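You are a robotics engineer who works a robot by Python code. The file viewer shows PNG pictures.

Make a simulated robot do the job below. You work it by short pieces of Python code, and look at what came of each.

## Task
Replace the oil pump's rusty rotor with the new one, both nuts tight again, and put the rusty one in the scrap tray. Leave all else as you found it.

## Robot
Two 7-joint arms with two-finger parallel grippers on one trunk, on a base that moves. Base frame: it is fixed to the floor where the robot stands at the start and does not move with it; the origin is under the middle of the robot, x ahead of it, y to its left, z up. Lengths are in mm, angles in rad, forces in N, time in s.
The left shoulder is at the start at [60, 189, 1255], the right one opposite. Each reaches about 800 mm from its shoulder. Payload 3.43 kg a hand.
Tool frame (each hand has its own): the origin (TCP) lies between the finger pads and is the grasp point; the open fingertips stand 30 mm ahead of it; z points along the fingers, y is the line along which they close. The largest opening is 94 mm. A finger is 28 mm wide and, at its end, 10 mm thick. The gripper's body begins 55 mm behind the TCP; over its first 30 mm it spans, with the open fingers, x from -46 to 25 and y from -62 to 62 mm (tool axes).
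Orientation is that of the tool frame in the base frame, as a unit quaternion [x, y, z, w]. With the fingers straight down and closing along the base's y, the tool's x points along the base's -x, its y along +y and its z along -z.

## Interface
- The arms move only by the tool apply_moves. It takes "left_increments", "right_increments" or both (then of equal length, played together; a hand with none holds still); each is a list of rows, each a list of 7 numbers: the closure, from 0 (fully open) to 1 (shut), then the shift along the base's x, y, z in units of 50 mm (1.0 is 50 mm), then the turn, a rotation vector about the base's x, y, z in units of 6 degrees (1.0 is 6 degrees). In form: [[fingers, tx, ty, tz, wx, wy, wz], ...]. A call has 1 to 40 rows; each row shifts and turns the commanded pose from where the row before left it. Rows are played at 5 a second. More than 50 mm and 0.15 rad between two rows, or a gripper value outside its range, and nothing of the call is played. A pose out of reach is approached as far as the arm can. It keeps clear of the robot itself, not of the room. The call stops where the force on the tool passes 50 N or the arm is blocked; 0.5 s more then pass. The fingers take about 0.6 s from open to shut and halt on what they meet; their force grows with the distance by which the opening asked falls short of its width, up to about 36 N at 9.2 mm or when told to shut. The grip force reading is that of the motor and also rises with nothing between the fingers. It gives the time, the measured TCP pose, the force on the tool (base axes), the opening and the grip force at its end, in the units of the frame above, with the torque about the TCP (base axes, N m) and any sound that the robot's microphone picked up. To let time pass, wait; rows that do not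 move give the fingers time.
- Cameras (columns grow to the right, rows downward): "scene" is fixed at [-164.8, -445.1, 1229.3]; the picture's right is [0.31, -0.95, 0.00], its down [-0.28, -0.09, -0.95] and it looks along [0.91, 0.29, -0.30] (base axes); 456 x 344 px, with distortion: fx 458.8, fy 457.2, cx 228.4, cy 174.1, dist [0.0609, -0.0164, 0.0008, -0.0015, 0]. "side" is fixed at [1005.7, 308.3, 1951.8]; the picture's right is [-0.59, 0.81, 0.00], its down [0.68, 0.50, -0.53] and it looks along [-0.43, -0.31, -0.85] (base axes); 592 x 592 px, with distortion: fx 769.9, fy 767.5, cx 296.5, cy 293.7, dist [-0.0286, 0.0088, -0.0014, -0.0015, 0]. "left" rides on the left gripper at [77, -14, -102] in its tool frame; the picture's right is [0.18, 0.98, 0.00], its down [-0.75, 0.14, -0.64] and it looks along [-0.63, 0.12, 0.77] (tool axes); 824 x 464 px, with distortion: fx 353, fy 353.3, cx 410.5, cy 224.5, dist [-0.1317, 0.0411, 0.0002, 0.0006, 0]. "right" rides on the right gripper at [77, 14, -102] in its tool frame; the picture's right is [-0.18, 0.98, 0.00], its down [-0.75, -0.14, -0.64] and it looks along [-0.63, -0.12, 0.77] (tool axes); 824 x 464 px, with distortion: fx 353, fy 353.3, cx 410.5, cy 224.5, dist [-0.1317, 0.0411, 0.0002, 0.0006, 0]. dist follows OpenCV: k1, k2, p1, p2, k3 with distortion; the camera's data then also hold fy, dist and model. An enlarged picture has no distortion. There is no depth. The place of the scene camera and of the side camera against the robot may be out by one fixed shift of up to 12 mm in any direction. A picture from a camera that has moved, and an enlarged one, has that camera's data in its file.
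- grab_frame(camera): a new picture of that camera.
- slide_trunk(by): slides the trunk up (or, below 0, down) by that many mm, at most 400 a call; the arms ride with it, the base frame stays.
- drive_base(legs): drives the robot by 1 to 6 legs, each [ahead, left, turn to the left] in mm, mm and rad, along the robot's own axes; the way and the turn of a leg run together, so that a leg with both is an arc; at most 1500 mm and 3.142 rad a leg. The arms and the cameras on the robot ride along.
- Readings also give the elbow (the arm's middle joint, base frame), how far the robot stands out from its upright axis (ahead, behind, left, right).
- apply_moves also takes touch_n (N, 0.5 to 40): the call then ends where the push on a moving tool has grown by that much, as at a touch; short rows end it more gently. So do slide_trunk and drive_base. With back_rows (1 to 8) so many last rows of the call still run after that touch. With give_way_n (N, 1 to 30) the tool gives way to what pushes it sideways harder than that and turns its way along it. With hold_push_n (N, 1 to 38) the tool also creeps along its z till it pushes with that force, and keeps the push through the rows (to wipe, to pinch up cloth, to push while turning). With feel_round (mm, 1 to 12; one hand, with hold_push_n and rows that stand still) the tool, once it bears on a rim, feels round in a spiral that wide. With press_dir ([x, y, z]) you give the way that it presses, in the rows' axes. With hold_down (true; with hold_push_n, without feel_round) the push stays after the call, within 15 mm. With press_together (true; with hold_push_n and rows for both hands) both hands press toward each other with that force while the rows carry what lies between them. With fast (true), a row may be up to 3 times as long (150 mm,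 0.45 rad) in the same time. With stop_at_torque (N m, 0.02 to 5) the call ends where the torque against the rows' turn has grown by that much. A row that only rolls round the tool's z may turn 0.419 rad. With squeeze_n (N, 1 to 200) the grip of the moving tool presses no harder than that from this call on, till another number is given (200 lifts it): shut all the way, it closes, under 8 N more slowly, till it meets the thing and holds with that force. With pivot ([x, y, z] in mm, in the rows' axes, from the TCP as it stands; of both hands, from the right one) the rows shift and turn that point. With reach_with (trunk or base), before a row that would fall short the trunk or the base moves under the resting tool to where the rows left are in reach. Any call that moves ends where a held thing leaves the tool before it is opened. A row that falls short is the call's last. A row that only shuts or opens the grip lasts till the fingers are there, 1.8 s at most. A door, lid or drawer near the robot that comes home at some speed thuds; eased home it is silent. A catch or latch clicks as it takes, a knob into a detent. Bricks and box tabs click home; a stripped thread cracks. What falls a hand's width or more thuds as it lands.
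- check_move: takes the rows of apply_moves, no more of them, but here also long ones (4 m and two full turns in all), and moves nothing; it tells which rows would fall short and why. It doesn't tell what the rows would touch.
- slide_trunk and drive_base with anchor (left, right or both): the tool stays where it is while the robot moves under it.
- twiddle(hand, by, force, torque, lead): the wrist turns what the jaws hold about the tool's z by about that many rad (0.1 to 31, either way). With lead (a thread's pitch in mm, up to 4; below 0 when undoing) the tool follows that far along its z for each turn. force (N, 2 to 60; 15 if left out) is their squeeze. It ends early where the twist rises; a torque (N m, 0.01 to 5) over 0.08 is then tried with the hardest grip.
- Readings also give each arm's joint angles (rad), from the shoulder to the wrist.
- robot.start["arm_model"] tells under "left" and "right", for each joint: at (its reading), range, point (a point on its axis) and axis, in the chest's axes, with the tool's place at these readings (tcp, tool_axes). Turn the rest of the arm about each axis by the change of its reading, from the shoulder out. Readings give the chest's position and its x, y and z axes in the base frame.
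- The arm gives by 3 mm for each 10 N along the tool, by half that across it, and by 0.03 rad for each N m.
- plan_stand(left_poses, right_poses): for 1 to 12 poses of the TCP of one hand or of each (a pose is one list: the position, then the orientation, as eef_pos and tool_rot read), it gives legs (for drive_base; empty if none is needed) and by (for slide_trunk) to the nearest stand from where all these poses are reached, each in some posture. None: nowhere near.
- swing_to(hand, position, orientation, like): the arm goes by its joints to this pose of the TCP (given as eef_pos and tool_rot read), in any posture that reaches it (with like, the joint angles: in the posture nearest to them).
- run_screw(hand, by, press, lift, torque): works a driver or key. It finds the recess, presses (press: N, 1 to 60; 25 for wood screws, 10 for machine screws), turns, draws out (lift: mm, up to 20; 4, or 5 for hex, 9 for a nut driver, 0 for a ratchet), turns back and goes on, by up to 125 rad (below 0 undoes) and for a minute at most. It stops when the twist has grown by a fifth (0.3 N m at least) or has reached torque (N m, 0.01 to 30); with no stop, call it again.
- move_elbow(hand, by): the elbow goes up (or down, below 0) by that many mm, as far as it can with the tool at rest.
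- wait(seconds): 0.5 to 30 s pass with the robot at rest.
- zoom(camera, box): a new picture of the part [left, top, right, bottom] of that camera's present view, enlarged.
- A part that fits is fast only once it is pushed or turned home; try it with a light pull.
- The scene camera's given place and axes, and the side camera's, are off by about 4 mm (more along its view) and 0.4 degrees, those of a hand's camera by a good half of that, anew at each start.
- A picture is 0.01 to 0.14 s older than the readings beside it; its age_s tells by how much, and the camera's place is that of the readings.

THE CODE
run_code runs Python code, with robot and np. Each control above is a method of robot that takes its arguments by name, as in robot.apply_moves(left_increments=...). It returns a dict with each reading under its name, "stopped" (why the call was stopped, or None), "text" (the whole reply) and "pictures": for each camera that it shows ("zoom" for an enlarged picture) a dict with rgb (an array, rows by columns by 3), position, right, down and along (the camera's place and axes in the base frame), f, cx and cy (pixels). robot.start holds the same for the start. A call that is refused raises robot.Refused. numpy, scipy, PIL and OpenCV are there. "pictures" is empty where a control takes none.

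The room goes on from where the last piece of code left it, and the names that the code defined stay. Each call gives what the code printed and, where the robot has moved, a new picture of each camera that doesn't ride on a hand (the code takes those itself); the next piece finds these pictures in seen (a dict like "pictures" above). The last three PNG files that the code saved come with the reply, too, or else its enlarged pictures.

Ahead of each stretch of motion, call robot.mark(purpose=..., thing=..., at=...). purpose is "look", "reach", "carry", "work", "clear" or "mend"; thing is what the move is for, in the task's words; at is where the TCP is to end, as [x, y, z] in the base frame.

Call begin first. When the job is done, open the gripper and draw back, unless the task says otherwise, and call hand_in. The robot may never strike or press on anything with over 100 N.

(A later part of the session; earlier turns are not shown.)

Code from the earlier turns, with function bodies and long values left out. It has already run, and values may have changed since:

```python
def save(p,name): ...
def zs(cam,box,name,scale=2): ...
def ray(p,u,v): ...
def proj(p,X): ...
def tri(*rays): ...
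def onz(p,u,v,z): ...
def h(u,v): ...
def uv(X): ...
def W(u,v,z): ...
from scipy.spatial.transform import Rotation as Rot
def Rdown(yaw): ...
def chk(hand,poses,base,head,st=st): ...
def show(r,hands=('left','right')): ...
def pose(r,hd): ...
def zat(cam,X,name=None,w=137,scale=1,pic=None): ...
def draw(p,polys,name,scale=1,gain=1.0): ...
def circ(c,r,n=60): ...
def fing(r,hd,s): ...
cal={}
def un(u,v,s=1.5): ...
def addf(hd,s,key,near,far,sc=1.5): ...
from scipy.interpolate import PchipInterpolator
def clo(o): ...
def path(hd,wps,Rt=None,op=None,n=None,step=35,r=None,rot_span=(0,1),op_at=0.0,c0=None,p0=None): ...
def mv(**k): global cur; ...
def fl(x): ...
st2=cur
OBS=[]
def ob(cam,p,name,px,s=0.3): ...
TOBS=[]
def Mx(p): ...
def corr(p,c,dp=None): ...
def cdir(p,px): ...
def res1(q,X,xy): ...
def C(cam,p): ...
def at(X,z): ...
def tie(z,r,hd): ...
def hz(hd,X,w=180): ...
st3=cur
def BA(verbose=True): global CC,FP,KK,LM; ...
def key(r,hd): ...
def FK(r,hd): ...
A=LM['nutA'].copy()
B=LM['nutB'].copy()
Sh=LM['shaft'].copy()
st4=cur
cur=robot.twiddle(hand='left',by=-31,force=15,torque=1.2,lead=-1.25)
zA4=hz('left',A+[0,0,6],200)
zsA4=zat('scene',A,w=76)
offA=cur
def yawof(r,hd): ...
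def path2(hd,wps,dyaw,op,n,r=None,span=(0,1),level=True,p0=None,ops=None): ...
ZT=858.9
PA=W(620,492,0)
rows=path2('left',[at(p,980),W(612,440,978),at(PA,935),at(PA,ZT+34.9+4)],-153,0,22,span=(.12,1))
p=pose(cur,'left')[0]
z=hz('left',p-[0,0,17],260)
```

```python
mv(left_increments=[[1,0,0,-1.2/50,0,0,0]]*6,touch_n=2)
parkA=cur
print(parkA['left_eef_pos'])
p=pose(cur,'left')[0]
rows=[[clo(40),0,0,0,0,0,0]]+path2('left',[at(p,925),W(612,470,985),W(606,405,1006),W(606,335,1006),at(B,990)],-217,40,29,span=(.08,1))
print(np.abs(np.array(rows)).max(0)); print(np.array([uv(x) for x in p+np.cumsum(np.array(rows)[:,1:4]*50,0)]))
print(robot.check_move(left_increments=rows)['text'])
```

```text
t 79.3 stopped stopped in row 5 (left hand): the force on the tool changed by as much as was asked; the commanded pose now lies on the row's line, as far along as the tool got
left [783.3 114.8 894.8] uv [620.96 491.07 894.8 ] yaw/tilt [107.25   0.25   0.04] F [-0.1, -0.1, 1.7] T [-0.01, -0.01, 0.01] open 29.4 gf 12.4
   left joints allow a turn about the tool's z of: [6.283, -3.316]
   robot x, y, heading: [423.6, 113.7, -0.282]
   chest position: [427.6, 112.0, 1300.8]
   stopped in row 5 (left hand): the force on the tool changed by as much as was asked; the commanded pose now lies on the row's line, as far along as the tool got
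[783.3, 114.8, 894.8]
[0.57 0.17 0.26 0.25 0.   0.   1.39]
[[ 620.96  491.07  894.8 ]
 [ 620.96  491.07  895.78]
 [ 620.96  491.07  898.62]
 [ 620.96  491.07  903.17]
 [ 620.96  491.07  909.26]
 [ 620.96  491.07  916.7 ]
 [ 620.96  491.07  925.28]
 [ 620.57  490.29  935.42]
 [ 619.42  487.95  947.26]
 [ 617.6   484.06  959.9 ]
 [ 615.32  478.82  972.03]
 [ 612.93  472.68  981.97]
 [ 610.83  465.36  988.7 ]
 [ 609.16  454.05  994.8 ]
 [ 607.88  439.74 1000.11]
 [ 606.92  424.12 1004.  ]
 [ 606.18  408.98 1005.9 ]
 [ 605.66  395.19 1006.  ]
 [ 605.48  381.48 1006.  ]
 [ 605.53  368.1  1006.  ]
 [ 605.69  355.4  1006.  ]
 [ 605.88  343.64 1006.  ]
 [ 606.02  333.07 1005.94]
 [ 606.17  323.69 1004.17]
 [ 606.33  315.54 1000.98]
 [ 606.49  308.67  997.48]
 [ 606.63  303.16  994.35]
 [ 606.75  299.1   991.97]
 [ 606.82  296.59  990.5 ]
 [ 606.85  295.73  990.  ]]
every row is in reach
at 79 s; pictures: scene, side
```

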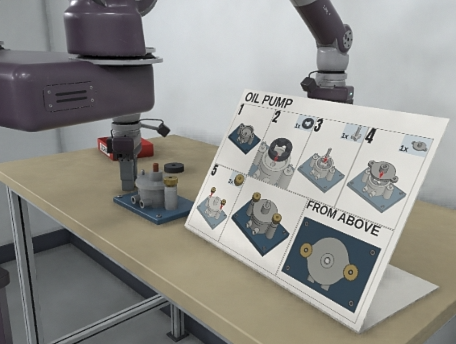

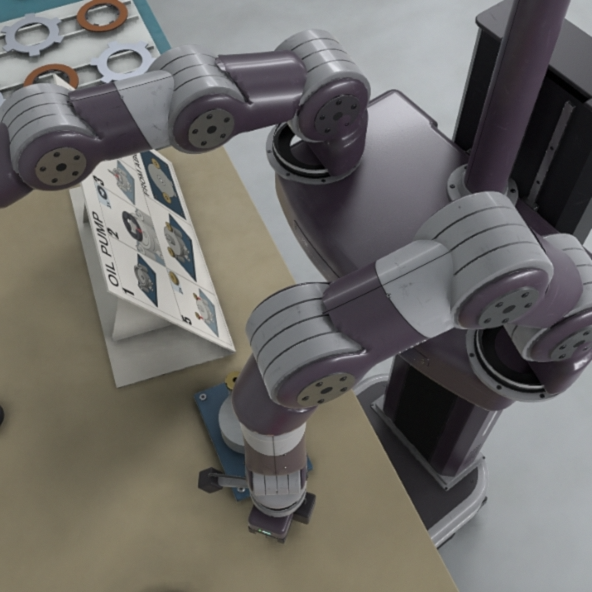

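```python
robot.mark(purpose='clear',thing='first nut',at=fl(pose(cur,'left')[0]))
mv(left_increments=rows[:1])
zpA=hz('left',at(PA,877),200); parkA_open=cur; draw(C('left',zpA),[circ(at(pose(cur,'left')[0],877.8),13.8)],'c.png',1)
robot.mark(purpose='reach',thing='second nut',at=fl(at(B,955.5)))
mv(left_increments=rows[1:]); print(cur['left_joint angles'])
st5=cur
zB=hz('left',B,200); draw(C('left',zB),[circ(B,13.8),circ(B,4.4)],'a.png',1.5)
z=zat('scene',Sh-[0,0,25],w=76); draw(C('scene',z),[fing(cur,'left',-1),fing(cur,'left',1)],'b.png',2.5); zsB=z
```

```text
t 80.0 stopped None
left [782.9 114.7 895.2] uv [620.66 490.78 895.2 ] yaw/tilt [107.09  -0.05  -0.32] F [0.2, 0.2, 0.4] T [-0.01, 0.05, 0.02] open 40.1 gf 0.1
   left joints allow a turn about the tool's z of: [6.283, -3.316]
   robot x, y, heading: [423.6, 113.7, -0.282]
   chest position: [427.7, 112.0, 1300.8]
t 86.4 stopped None
left [672.2 -46.7 989.5] uv [605.49 295.66 989.5 ] yaw/tilt [-110.04   -0.08    0.48] F [1.0, -0.1, 0.8] T [-0.01, 0.02, -0.01] open 40.1 gf 0.0
   left joints allow a turn about the tool's z of: [2.269, -3.84]
   robot x, y, heading: [423.6, 113.7, -0.282]
   chest position: [425.4, 111.3, 1300.1]
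[-0.894, 0.922, 0.052, 2.019, -0.033, 0.155, -0.71]
at 86 s; pictures: scene, side, c.png, a.png, b.png
```

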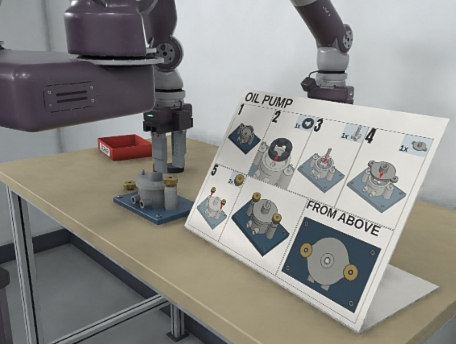

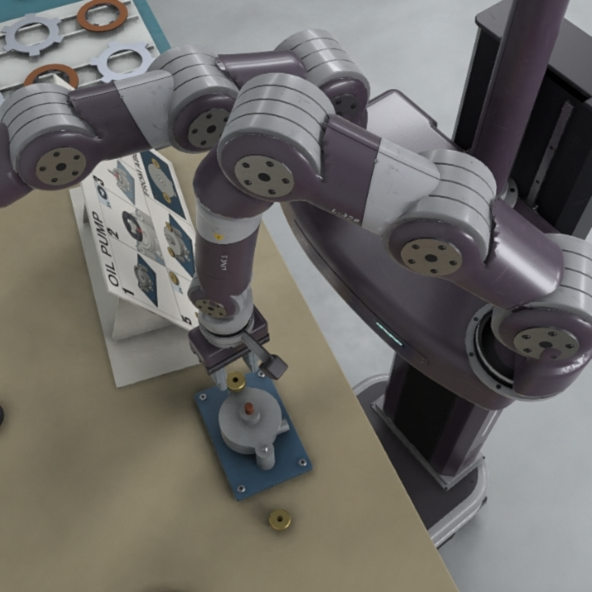

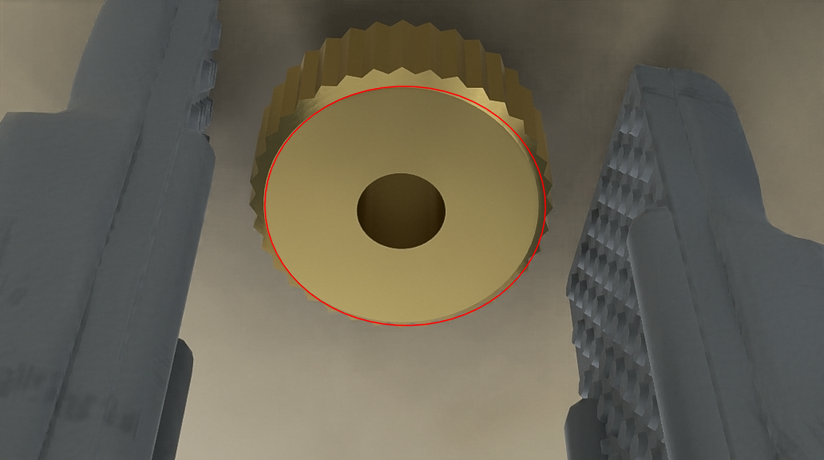

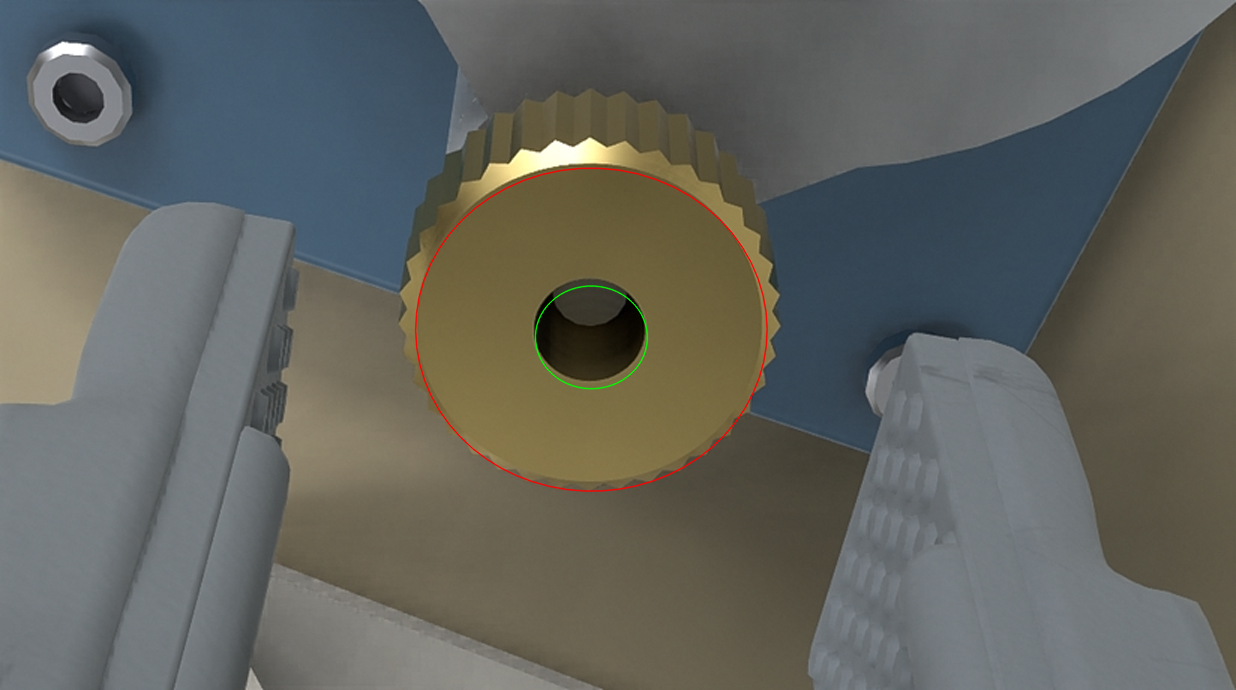

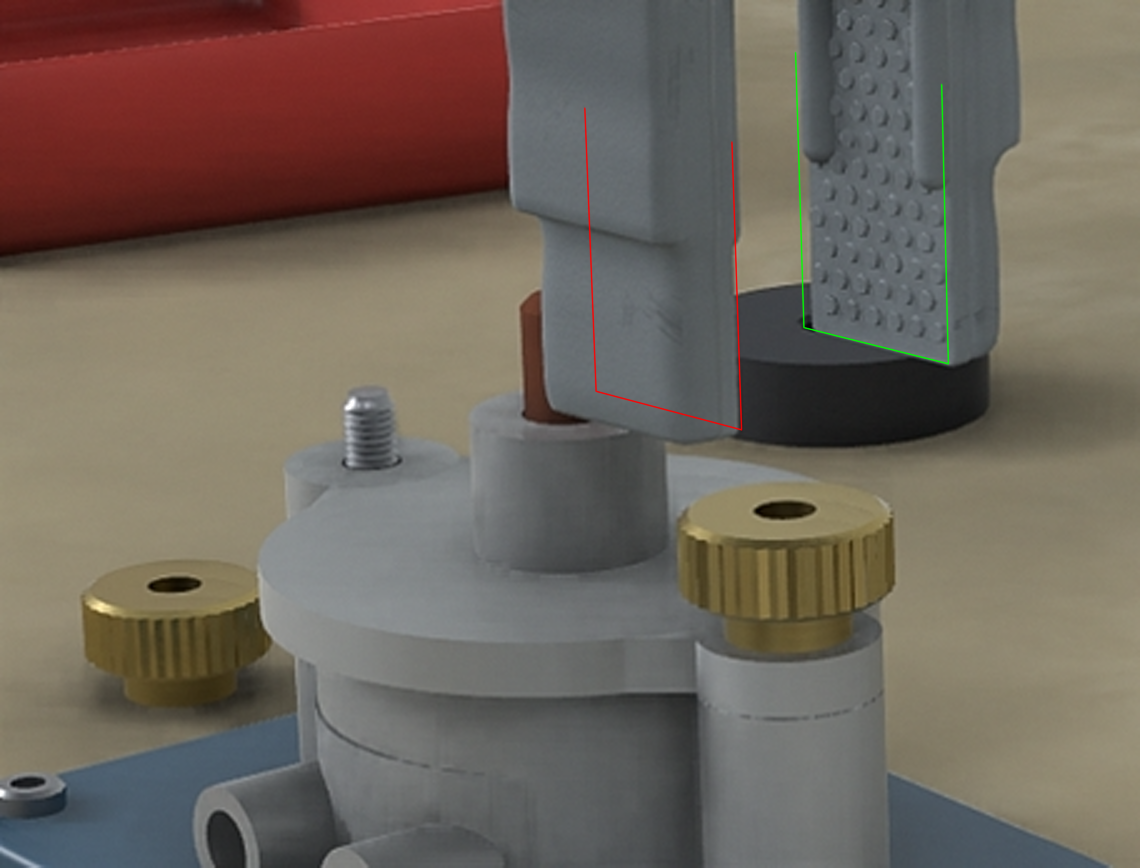

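```python
ob('left',zB,'nutB',un(589.5,329.5),0.15);ob('left',zB,'s3',un(78.5,98))
cal['left',1,401]=cal['left',-1,401]=(zB,st5); addf('left',1,401,(910,332),(807,668)); addf('left',-1,401,(295,221),None)
TOBS.append(('scene',zsB,st5,'left',1,-1,un(951,365,2.5)));TOBS.append(('scene',zsB,st5,'left',1,1,un(812,330,2.5)))
ob('left',zpA,'parkA',(401,211),0.15);ob('scene',zsB,'parkA',un(174,584,2.5))
BA(False);print(LM['nutA'],LM['nutB'],LM['shaft'],LM['parkA'],KK[key(st5,'left')])
A=LM['nutA'].copy();B=LM['nutB'].copy();Sh=LM['shaft'].copy()
p0=pose(cur,'left')[0]+KK[key(st5,'left')][:3]
mv(left_increments=path('left',[at(B,975),at(B,955.8)],None,40,n=4,p0=p0)); print(cur['left_joint angles'])
st6=cur
zB2=hz('left',B,200); p,R=pose(cur,'left'); draw(C('left',zB2),[circ(B,13.8),circ(B,4.4),circ(p+R.apply([0,0,p[2]-B[2]]),4.4)],'a.png',1.5)
```

```text
[717.79  57.31 952.94] [682.56 -35.9  955.01] [696.62  12.84 962.39] [780.46 123.27 868.71] [  3.98   1.09 -10.86  -1.48  -2.93   1.13]
t 88.3 stopped None
left [679.4 -38.4 967.2] uv [607.58 306.44 967.2 ] yaw/tilt [-109.95   -0.08    0.48] F [0.1, 0.1, 0.2] T [-0.03, 0.01, -0.01] open 40.1 gf 0.0
   left joints allow a turn about the tool's z of: [2.269, -3.84]
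   robot x, y, heading: [423.6, 113.7, -0.282]
   chest position: [425.5, 111.3, 1300.1]
[-0.864, 0.972, 0.08, 1.995, -0.054, 0.098, -0.717]
at 88 s; pictures: scene, side, a.png
```

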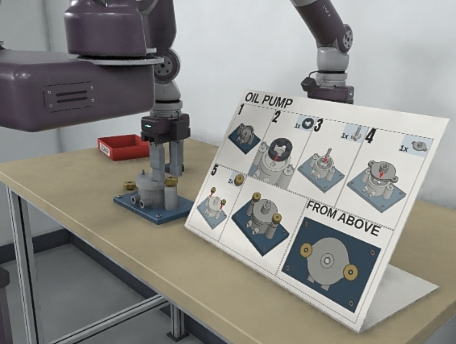

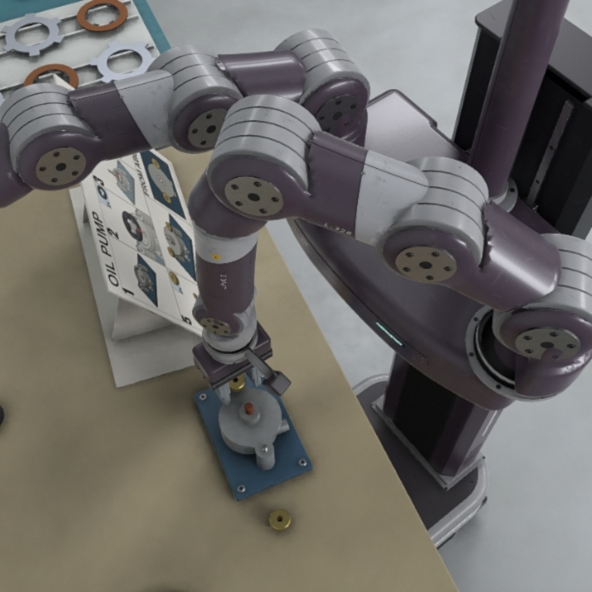

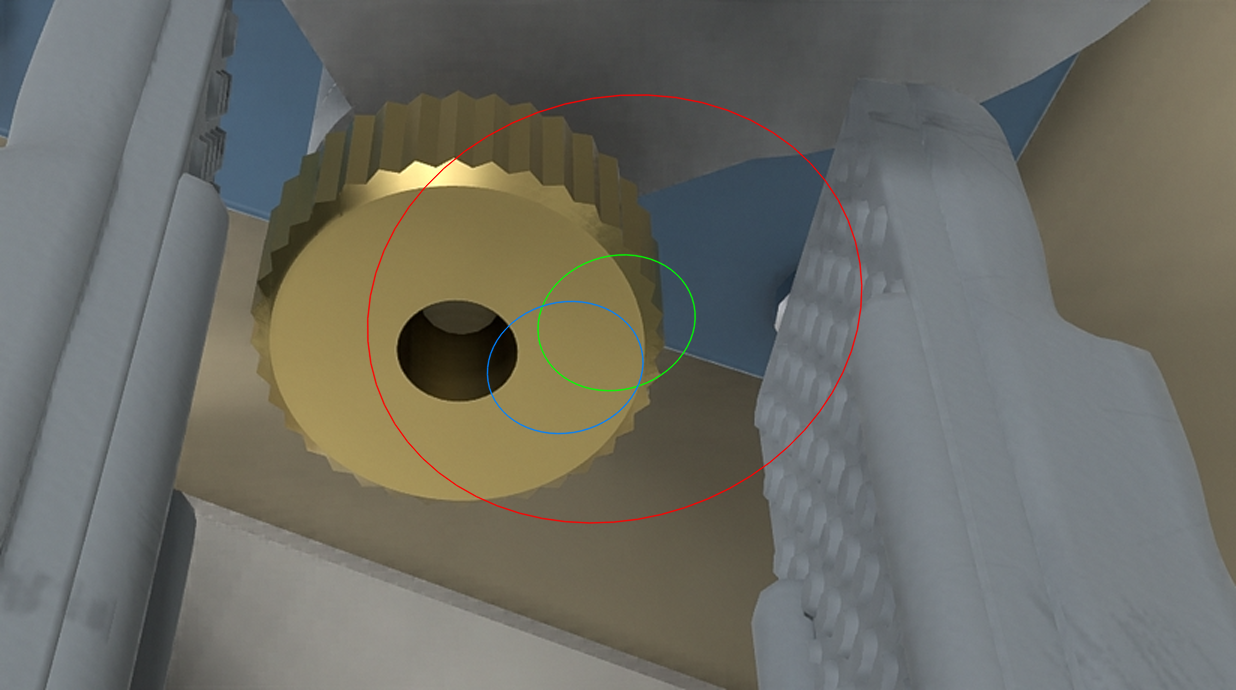

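```python
for n,X in (('s2',[620.5,-43.7,875.4]),('s3',[703.5,-91.8,875.4])): print(n,proj(zB,X)*1.5)
OBS[:]=[(o[0],o[1],'s2',o[3],o[4]) if (o[1] is zB and o[2]=='s3') else o for o in OBS]
ob('left',zB2,'nutB',un(457,350.5),0.15)
BA();print(KK[key(st5,'left')],KK[key(st6,'left')])
```

```text
s2 [ 98.23 117.41]
s3 [921.9  407.48]
chi2 55.19423255680798 dof 86 FP [-0.11  0.88  0.01]
left [ 1.21  0.88  2.05 -0.11 -0.01 -0.11] [0.26 0.41 0.58 0.11 0.09 0.06]
right [ 1.79 -0.18 -0.07  0.06 -0.08 -0.28] [0.3  0.42 0.59 0.11 0.1  0.08]
scene [ 1.3  -4.26  1.89 -0.   -0.01 -0.13] [2.36 2.67 4.58 0.15 0.13 0.19]
side [-0.75  2.44 -2.   -0.08 -0.03 -0.06] [3.3  3.57 3.54 0.18 0.16 0.16]
new [ 923.36 -341.18  935.15] [0.76 0.67 1.3 ]
nutA [727.08  46.58 940.  ] [0.28 0.29 0.65]
nutB [673.5  -47.18 939.97] [0.26 0.33 0.65]
parkA [783.26 114.77 877.77] [0.52 0.65 1.01]
s1 [697.21  91.4  875.42] [0.61 0.57 0.78]
s2 [620.12 -44.23 875.41] [0.4  0.41 0.78]
s3 [703.46 -91.84 875.42] [0.38 0.45 0.78]
s4 [780.71  43.7  875.44] [0.38 0.35 0.78]
shaft [700.07  -0.43 958.98] [0.32 0.34 0.79]
stand [966.93  80.5  874.75] [0.78 0.48 1.05]
[ 0.   -0.59 -0.03 -0.02 -0.02 -0.  ] [-0.13  0.39 -0.23  0.02  0.   -0.  ]
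at 88 s; pictures: none, as the robot has not moved
```

```python
A=LM['nutA'].copy();B=LM['nutB'].copy();Sh=LM['shaft'].copy();ZT=859.8
p0=pose(cur,'left')[0]+KK[key(st6,'left')][:3]
robot.mark(purpose='mend',thing='second nut',at=fl(at(B,955.8)))
mv(left_increments=path('left',[at(B,960),at(B,955.6)],Rdown(-110),40,n=3,p0=p0)); print(cur['left_joint angles'])
st7=cur
zB3=hz('left',B,200); p,R=pose(cur,'left'); draw(C('left',zB3),[circ(B,13.8),circ(B,4.4),circ(p+R.apply([0,0,p[2]-B[2]]),4.4)],'a.png',1.5)
```

```text
t 89.3 stopped None
left [673.4 -46.6 955.4] uv [606.48 296.34 955.4 ] yaw/tilt [-110.36    0.19   -0.13] F [0.4, -0.2, -0.6] T [0.05, 0.0, 0.01] open 40.1 gf 0.1
   left joints allow a turn about the tool's z of: [2.269, -3.84]
   robot x, y, heading: [423.6, 113.7, -0.282]
   chest position: [425.5, 111.2, 1300.1]
[-0.885, 1.012, 0.079, 1.957, 0.051, 0.091, -0.81]
at 89 s; pictures: scene, side, a.png
```

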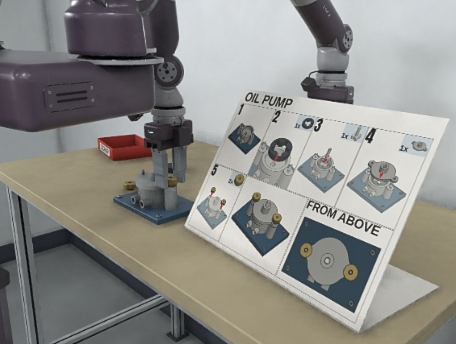

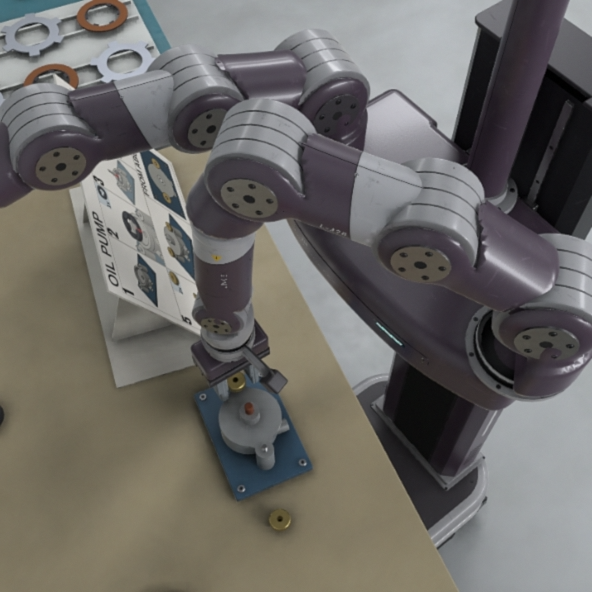

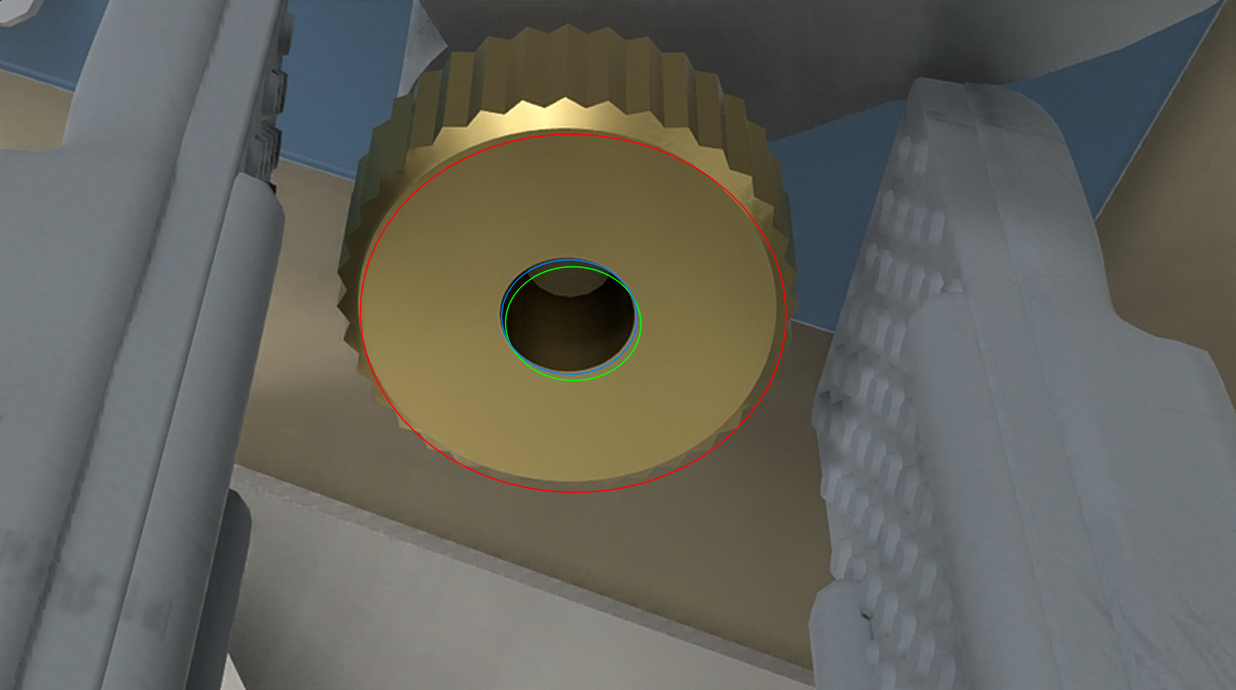

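```python
ob('left',zB3,'nutB',un(567,314),0.15)
robot.mark(purpose='work',thing='second nut',at=fl(at(B,966)))
cur=robot.twiddle(hand='left',by=-31,force=20,torque=1.2,lead=-1.25); show(cur,['left']); print(cur['left_joint angles'])
p,R=pose(cur,'left')
z=hz('left',p-[0,0,17],200); draw(C('left',z),[circ(p-[0,0,16.9],13.6),circ(p-[0,0,16.9],4.4)],'a.png',1)
z=zat('scene',B,w=76); draw(C('scene',z),[circ(at(B,922),9.5),circ(at(B,p[2]-34.9),9.5)],'b.png',2.5)
```

```text
t 143.8 stopped it has come off its thread and is still held
left [673.1 -46.5 965. ] uv [606.17 296.28 965.  ] yaw/tilt [90.    0.   -0.16] F [1.1, 0.9, -0.7] T [-0.02, 0.01, 0.0] open 29.1 gf 17.1
   robot x, y, heading: [423.6, 113.7, -0.282]
   chest position: [425.4, 111.3, 1300.1]
   fingers rolled: -25.482
   strokes: 9
   stopped: it has come off its thread and is still held
[-0.885, 0.862, 0.305, 1.841, 0.002, 0.127, 2.74]
at 144 s; pictures: scene, side, a.png, b.png
```

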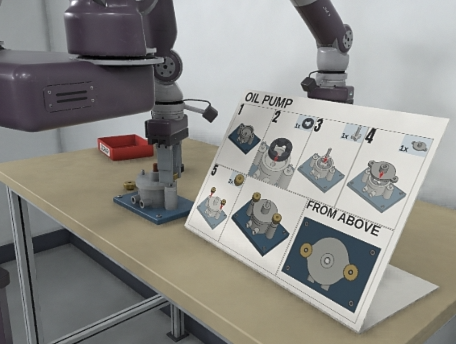

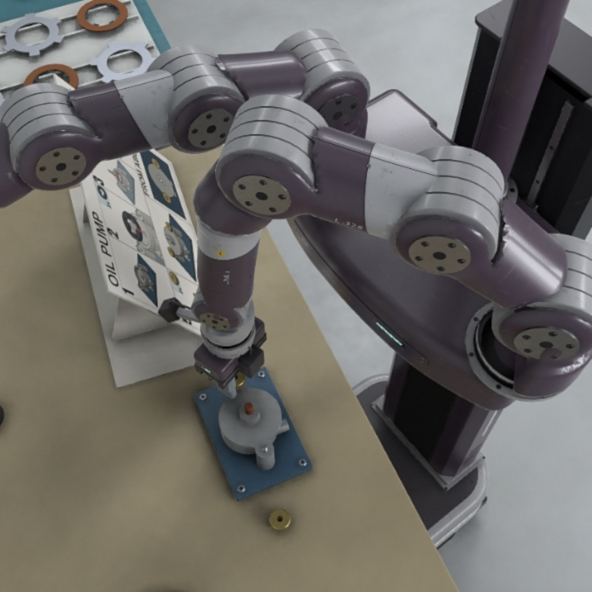

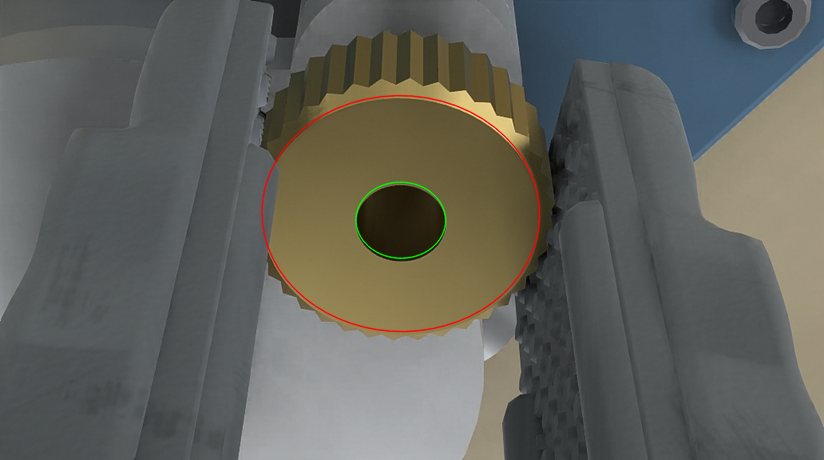

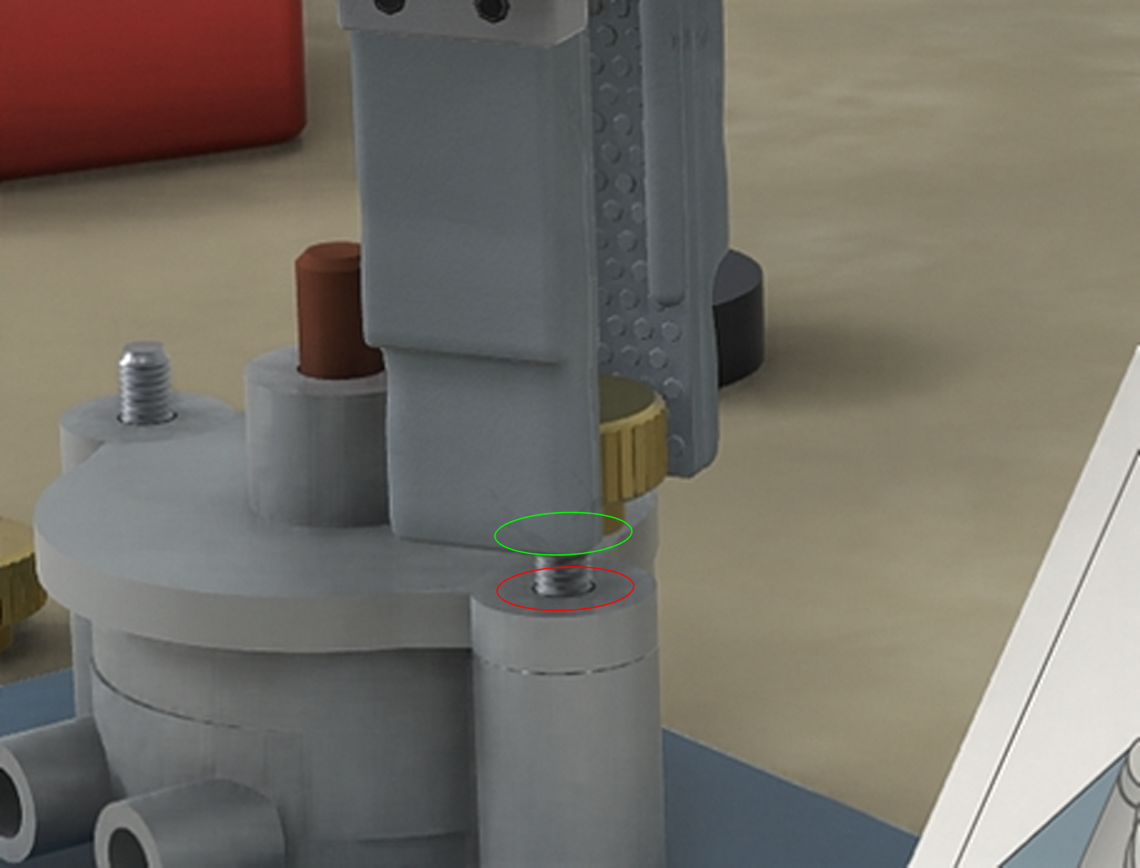

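```python
offB=cur
PB=W(690,492,0)
p=pose(cur,'left')[0]
rows=path2('left',[at(p,984),W(610,310,1001),W(640,380,1001),W(680,470,958),at(PB,920),at(PB,ZT+34.7+3)],-60,0,16,span=(.19,.95))
print(np.abs(np.array(rows)).max(0)); print(np.array([uv(x) for x in p+np.cumsum(np.array(rows)[:,1:4]*50,0)]))
t=robot.check_move(left_increments=rows)['text'];print(t); assert 'every row' in t
robot.mark(purpose='carry',thing='second nut',at=fl(at(PB,ZT+34.7)))
mv(left_increments=rows,squeeze_n=15); assert not cur['stopped']
mv(left_increments=[[1,0,0,-1.2/50,0,0,0]]*6,touch_n=2); parkB=cur; print(cur['left_joint angles'])
```

```text
[1.   0.44 0.32 0.35 0.   0.   0.91]
[[ 606.17  296.28  968.59]
 [ 606.17  296.28  978.08]
 [ 606.88  299.02  991.86]
 [ 611.13  313.32 1001.  ]
 [ 618.72  332.38 1001.  ]
 [ 629.44  356.49 1001.  ]
 [ 640.6   381.38 1000.99]
 [ 651.49  406.15  996.61]
 [ 662.47  430.89  986.07]
 [ 672.28  452.83  972.28]
 [ 679.93  469.84  958.15]
 [ 686.34  483.96  941.58]
 [ 689.83  491.63  924.18]
 [ 690.    492.    910.42]
 [ 690.    492.    900.94]
 [ 690.    492.    897.5 ]]
every row is in reach
t 148.0 stopped None
left [843.8  80.1 898.2] uv [690.7  491.27 898.2 ] yaw/tilt [30.27  0.5   0.1 ] F [-0.2, -0.3, -1.4] T [0.0, -0.02, 0.0] open 29.1 gf 17.4
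   left joints allow a turn about the tool's z of: [4.014, -1.92]
   robot x, y, heading: [423.6, 113.7, -0.282]
   chest position: [427.1, 112.2, 1300.6]
t 149.8 stopped stopped in row 6 (left hand): the force on the tool changed by as much as was asked; the commanded pose now lies on the row's line, as far along as the tool got
left [844.7  81.  891.6] uv [691.03 492.5  891.6 ] yaw/tilt [30.27  0.5   0.1 ] F [0.1, 0.4, -0.4] T [0.04, -0.01, -0.01] open 29.1 gf 17.6
   left joints allow a turn about the tool's z of: [4.014, -1.92]
   robot x, y, heading: [423.6, 113.7, -0.282]
   chest position: [427.0, 112.1, 1300.6]
   stopped in row 6 (left hand): the force on the tool changed by as much as was asked; the commanded pose now lies on the row's line, as far along as the tool got
[-0.284, 1.08, 0.342, 1.611, 0.019, 0.112, 1.077]
at 150 s; pictures: scene, side
```

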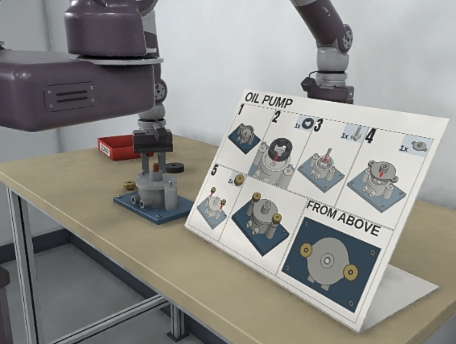

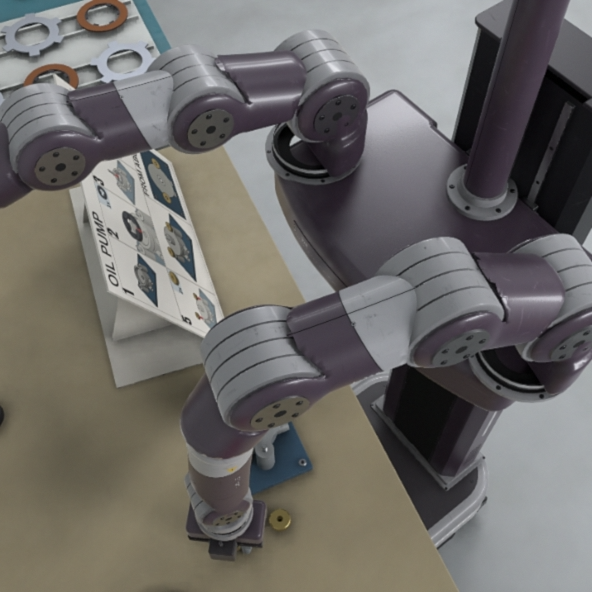

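```python
print(cur['text'])
p,R=pose(cur,'left')
z=hz('left',p-[0,0,17],200); draw(C('left',z),[circ(p-[0,0,16.6],13.6),circ(p-[0,0,16.6],4.4),circ(at(p,ZT+18),4.4)],'a.png',1.5)
z=zat('side',p-[0,0,25],w=99); draw(C('side',z),[circ(at(p,ZT),9.5),circ(at(p,ZT+6),15),circ(at(LM['parkA'],ZT+18),4.4)],'b.png',1.5)
```

```text
t: 149.8
left_eef_pos: [844.7, 81.0, 891.6]
left_tool_rot: [-0.261, 0.965, 0.002, -0.004]
left_ft_force: [0.1, 0.4, -0.4]
left_wrist_torque: [0.04, -0.01, -0.01]
left_opening: 29.1
left_grasp_force: 17.6
left_joint angles: [-0.284, 1.08, 0.342, 1.611, 0.019, 0.112, 1.077]
left_elbow: [789.1, 113.5, 1364.5]
right_eef_pos: [918.7, -339.8, 1012.4]
right_tool_rot: [0.141, 0.99, 0.0, -0.002]
right_ft_force: [0.5, -0.2, 0.1]
right_wrist_torque: [0.01, 0.01, -0.02]
right_opening: 40.3
right_grasp_force: 0.1
right_joint angles: [0.197, 1.295, -0.037, 0.976, 0.0, 0.908, -0.197]
right_elbow: [709.2, -232.2, 1361.3]
left joints allow a turn about the tool's z of: [4.014, -1.92]
trunk travel left (down, up): [-873.0, 117.0]
robot x, y, heading: [423.6, 113.7, -0.282]
stands out: [648.0, 244.0, 269.0, 345.0]
chest position: [427.0, 112.1, 1300.6]
chest axes: [[0.9604, -0.2786, -0.0027], [0.2787, 0.9604, 0.0008], [0.0023, -0.0015, 1.0]]
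stopped in row 6 (left hand): the force on the tool changed by as much as was asked; the commanded pose now lies on the row's line, as far along as the tool got
at 150 s; pictures: a.png, b.png
```

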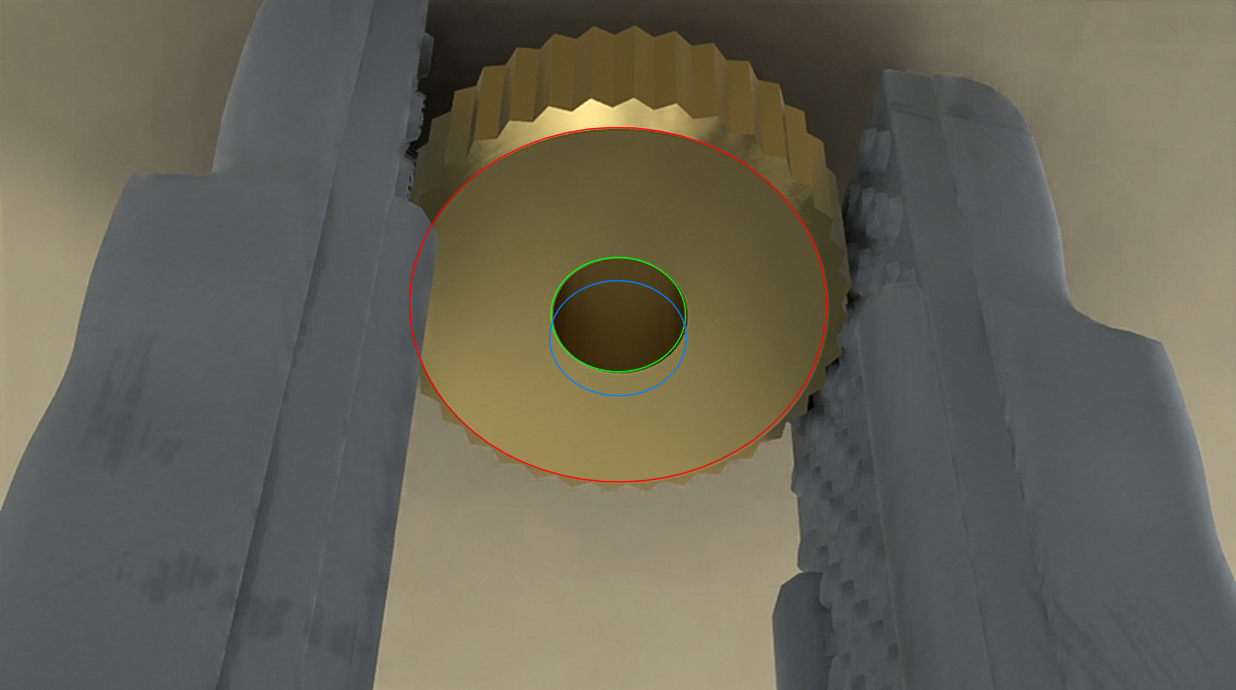

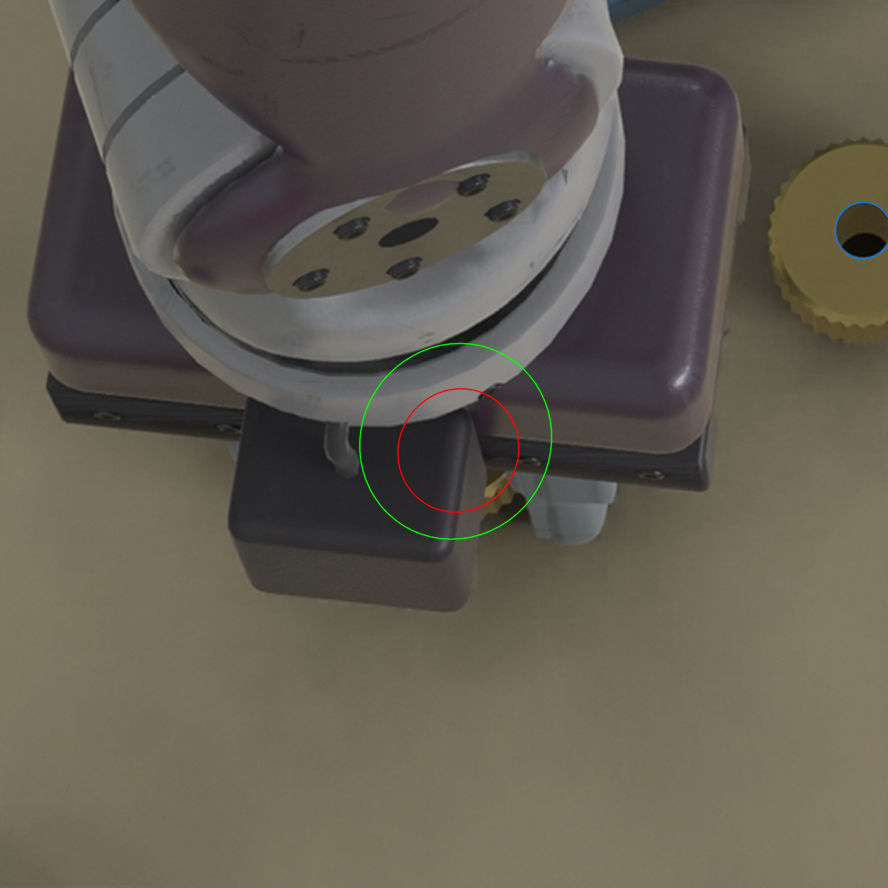

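```python
for n,r in (('st2',st2),('st3',st3),('st4',st4),('offA',offA),('parkA',parkA),('st5',st5),('st6',st6),('st7',st7),('offB',offB),('parkB',parkB)): print(n,FK(r,'left')-pose(r,'left')[0],pose(r,'left')[0],r['left_elbow'][2]-r['left_eef_pos'][2])
robot.mark(purpose='clear',thing='second nut',at=fl(pose(cur,'left')[0]))
mv(left_increments=[[clo(40),0,0,0,0,0,0]]); parkB_open=cur
p,R=pose(cur,'left')
zpB=hz('left',p-[0,0,17],200); draw(C('left',zpB),[circ(p-[0,0,16.6],13.6),circ(p-[0,0,16.6],4.4)],'c.png',1)
rows=path('left',[at(p,925),W(672,455,985),W(630,385,1008),at(Sh,1000)],Rdown(-30),40,n=15,rot_span=(.05,1))
print(np.abs(np.array(rows)).max(0))
t=robot.check_move(left_increments=rows)['text'];print(t); assert 'every row' in t
robot.mark(purpose='reach',thing='pump cover',at=fl(at(Sh,955)))
mv(left_increments=rows); st8=cur; print(cur['left_joint angles'])
zC=hz('left',at(Sh,940),280); draw(C('left',zC),[circ(Sh,4.5),circ(at(Sh,942),13.5),circ(at(A,933),3),circ(at(B,933),3)],'a.png',1.5)
zsd=zat('side',at(PB,877)*.5+LM['parkA']*.5,w=99); draw(C('side',zsd),[circ(at(p,877.8),4.4),circ(at(LM['parkA'],877.8),4.4)],'b.png',1.5)
```

```text
st2 [-1.23 -0.21  2.57] [ 728.3   47.9 1001.2] 474.39999999999986
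st3 [-0.04 -0.12  0.41] [727.6  46.7 956.3] 474.9000000000001
st4 [ 0.28 -0.69  2.12] [726.5  46.9 957.9] 478.30000000000007
offA [-0.14 -1.67  1.82] [727.6  47.8 966.6] 475.6
parkA [-0.4  -0.32  1.34] [783.3 114.8 894.8] 475.9000000000001
st5 [-0.64  0.16  0.41] [672.2 -46.7 989.5] 468.0999999999999
st6 [-0.09  0.4   0.7 ] [679.4 -38.4 967.2] 473.39999999999986
st7 [-0.16 -0.85  1.04] [673.4 -46.6 955.4] 471.30000000000007
offB [ 0.79 -0.78  1.19] [673.1 -46.5 965. ] 472.5
parkB [-0.61 -1.16  3.81] [844.7  81.  891.6] 472.9
t 150.4 stopped None
left [844.2  80.9 891.8] uv [690.65 492.16 891.8 ] yaw/tilt [30.27  0.5   0.1 ] F [-0.7, -0.1, -0.2] T [0.04, -0.01, -0.01] open 40.0 gf 0.1
   left joints allow a turn about the tool's z of: [4.014, -1.92]
   robot x, y, heading: [423.6, 113.7, -0.282]
   chest position: [426.9, 112.1, 1300.6]
[0.57 0.4  0.22 0.38 0.01 0.01 1.06]
every row is in reach
t 153.8 stopped None
left [ 699.7   -1.  1001.4] uv [ 606.46  348.98 1001.4 ] yaw/tilt [-29.8   -0.02  -0.36] F [0.4, -1.0, -0.2] T [0.0, 0.01, 0.01] open 40.0 gf 0.2
   left joints allow a turn about the tool's z of: [3.491, -2.443]
   robot x, y, heading: [423.6, 113.7, -0.282]
   chest position: [426.8, 112.9, 1300.9]
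[-0.754, 0.672, 0.387, 1.96, 0.012, 0.115, 0.506]
at 154 s; pictures: scene, side, c.png, a.png, b.png
```

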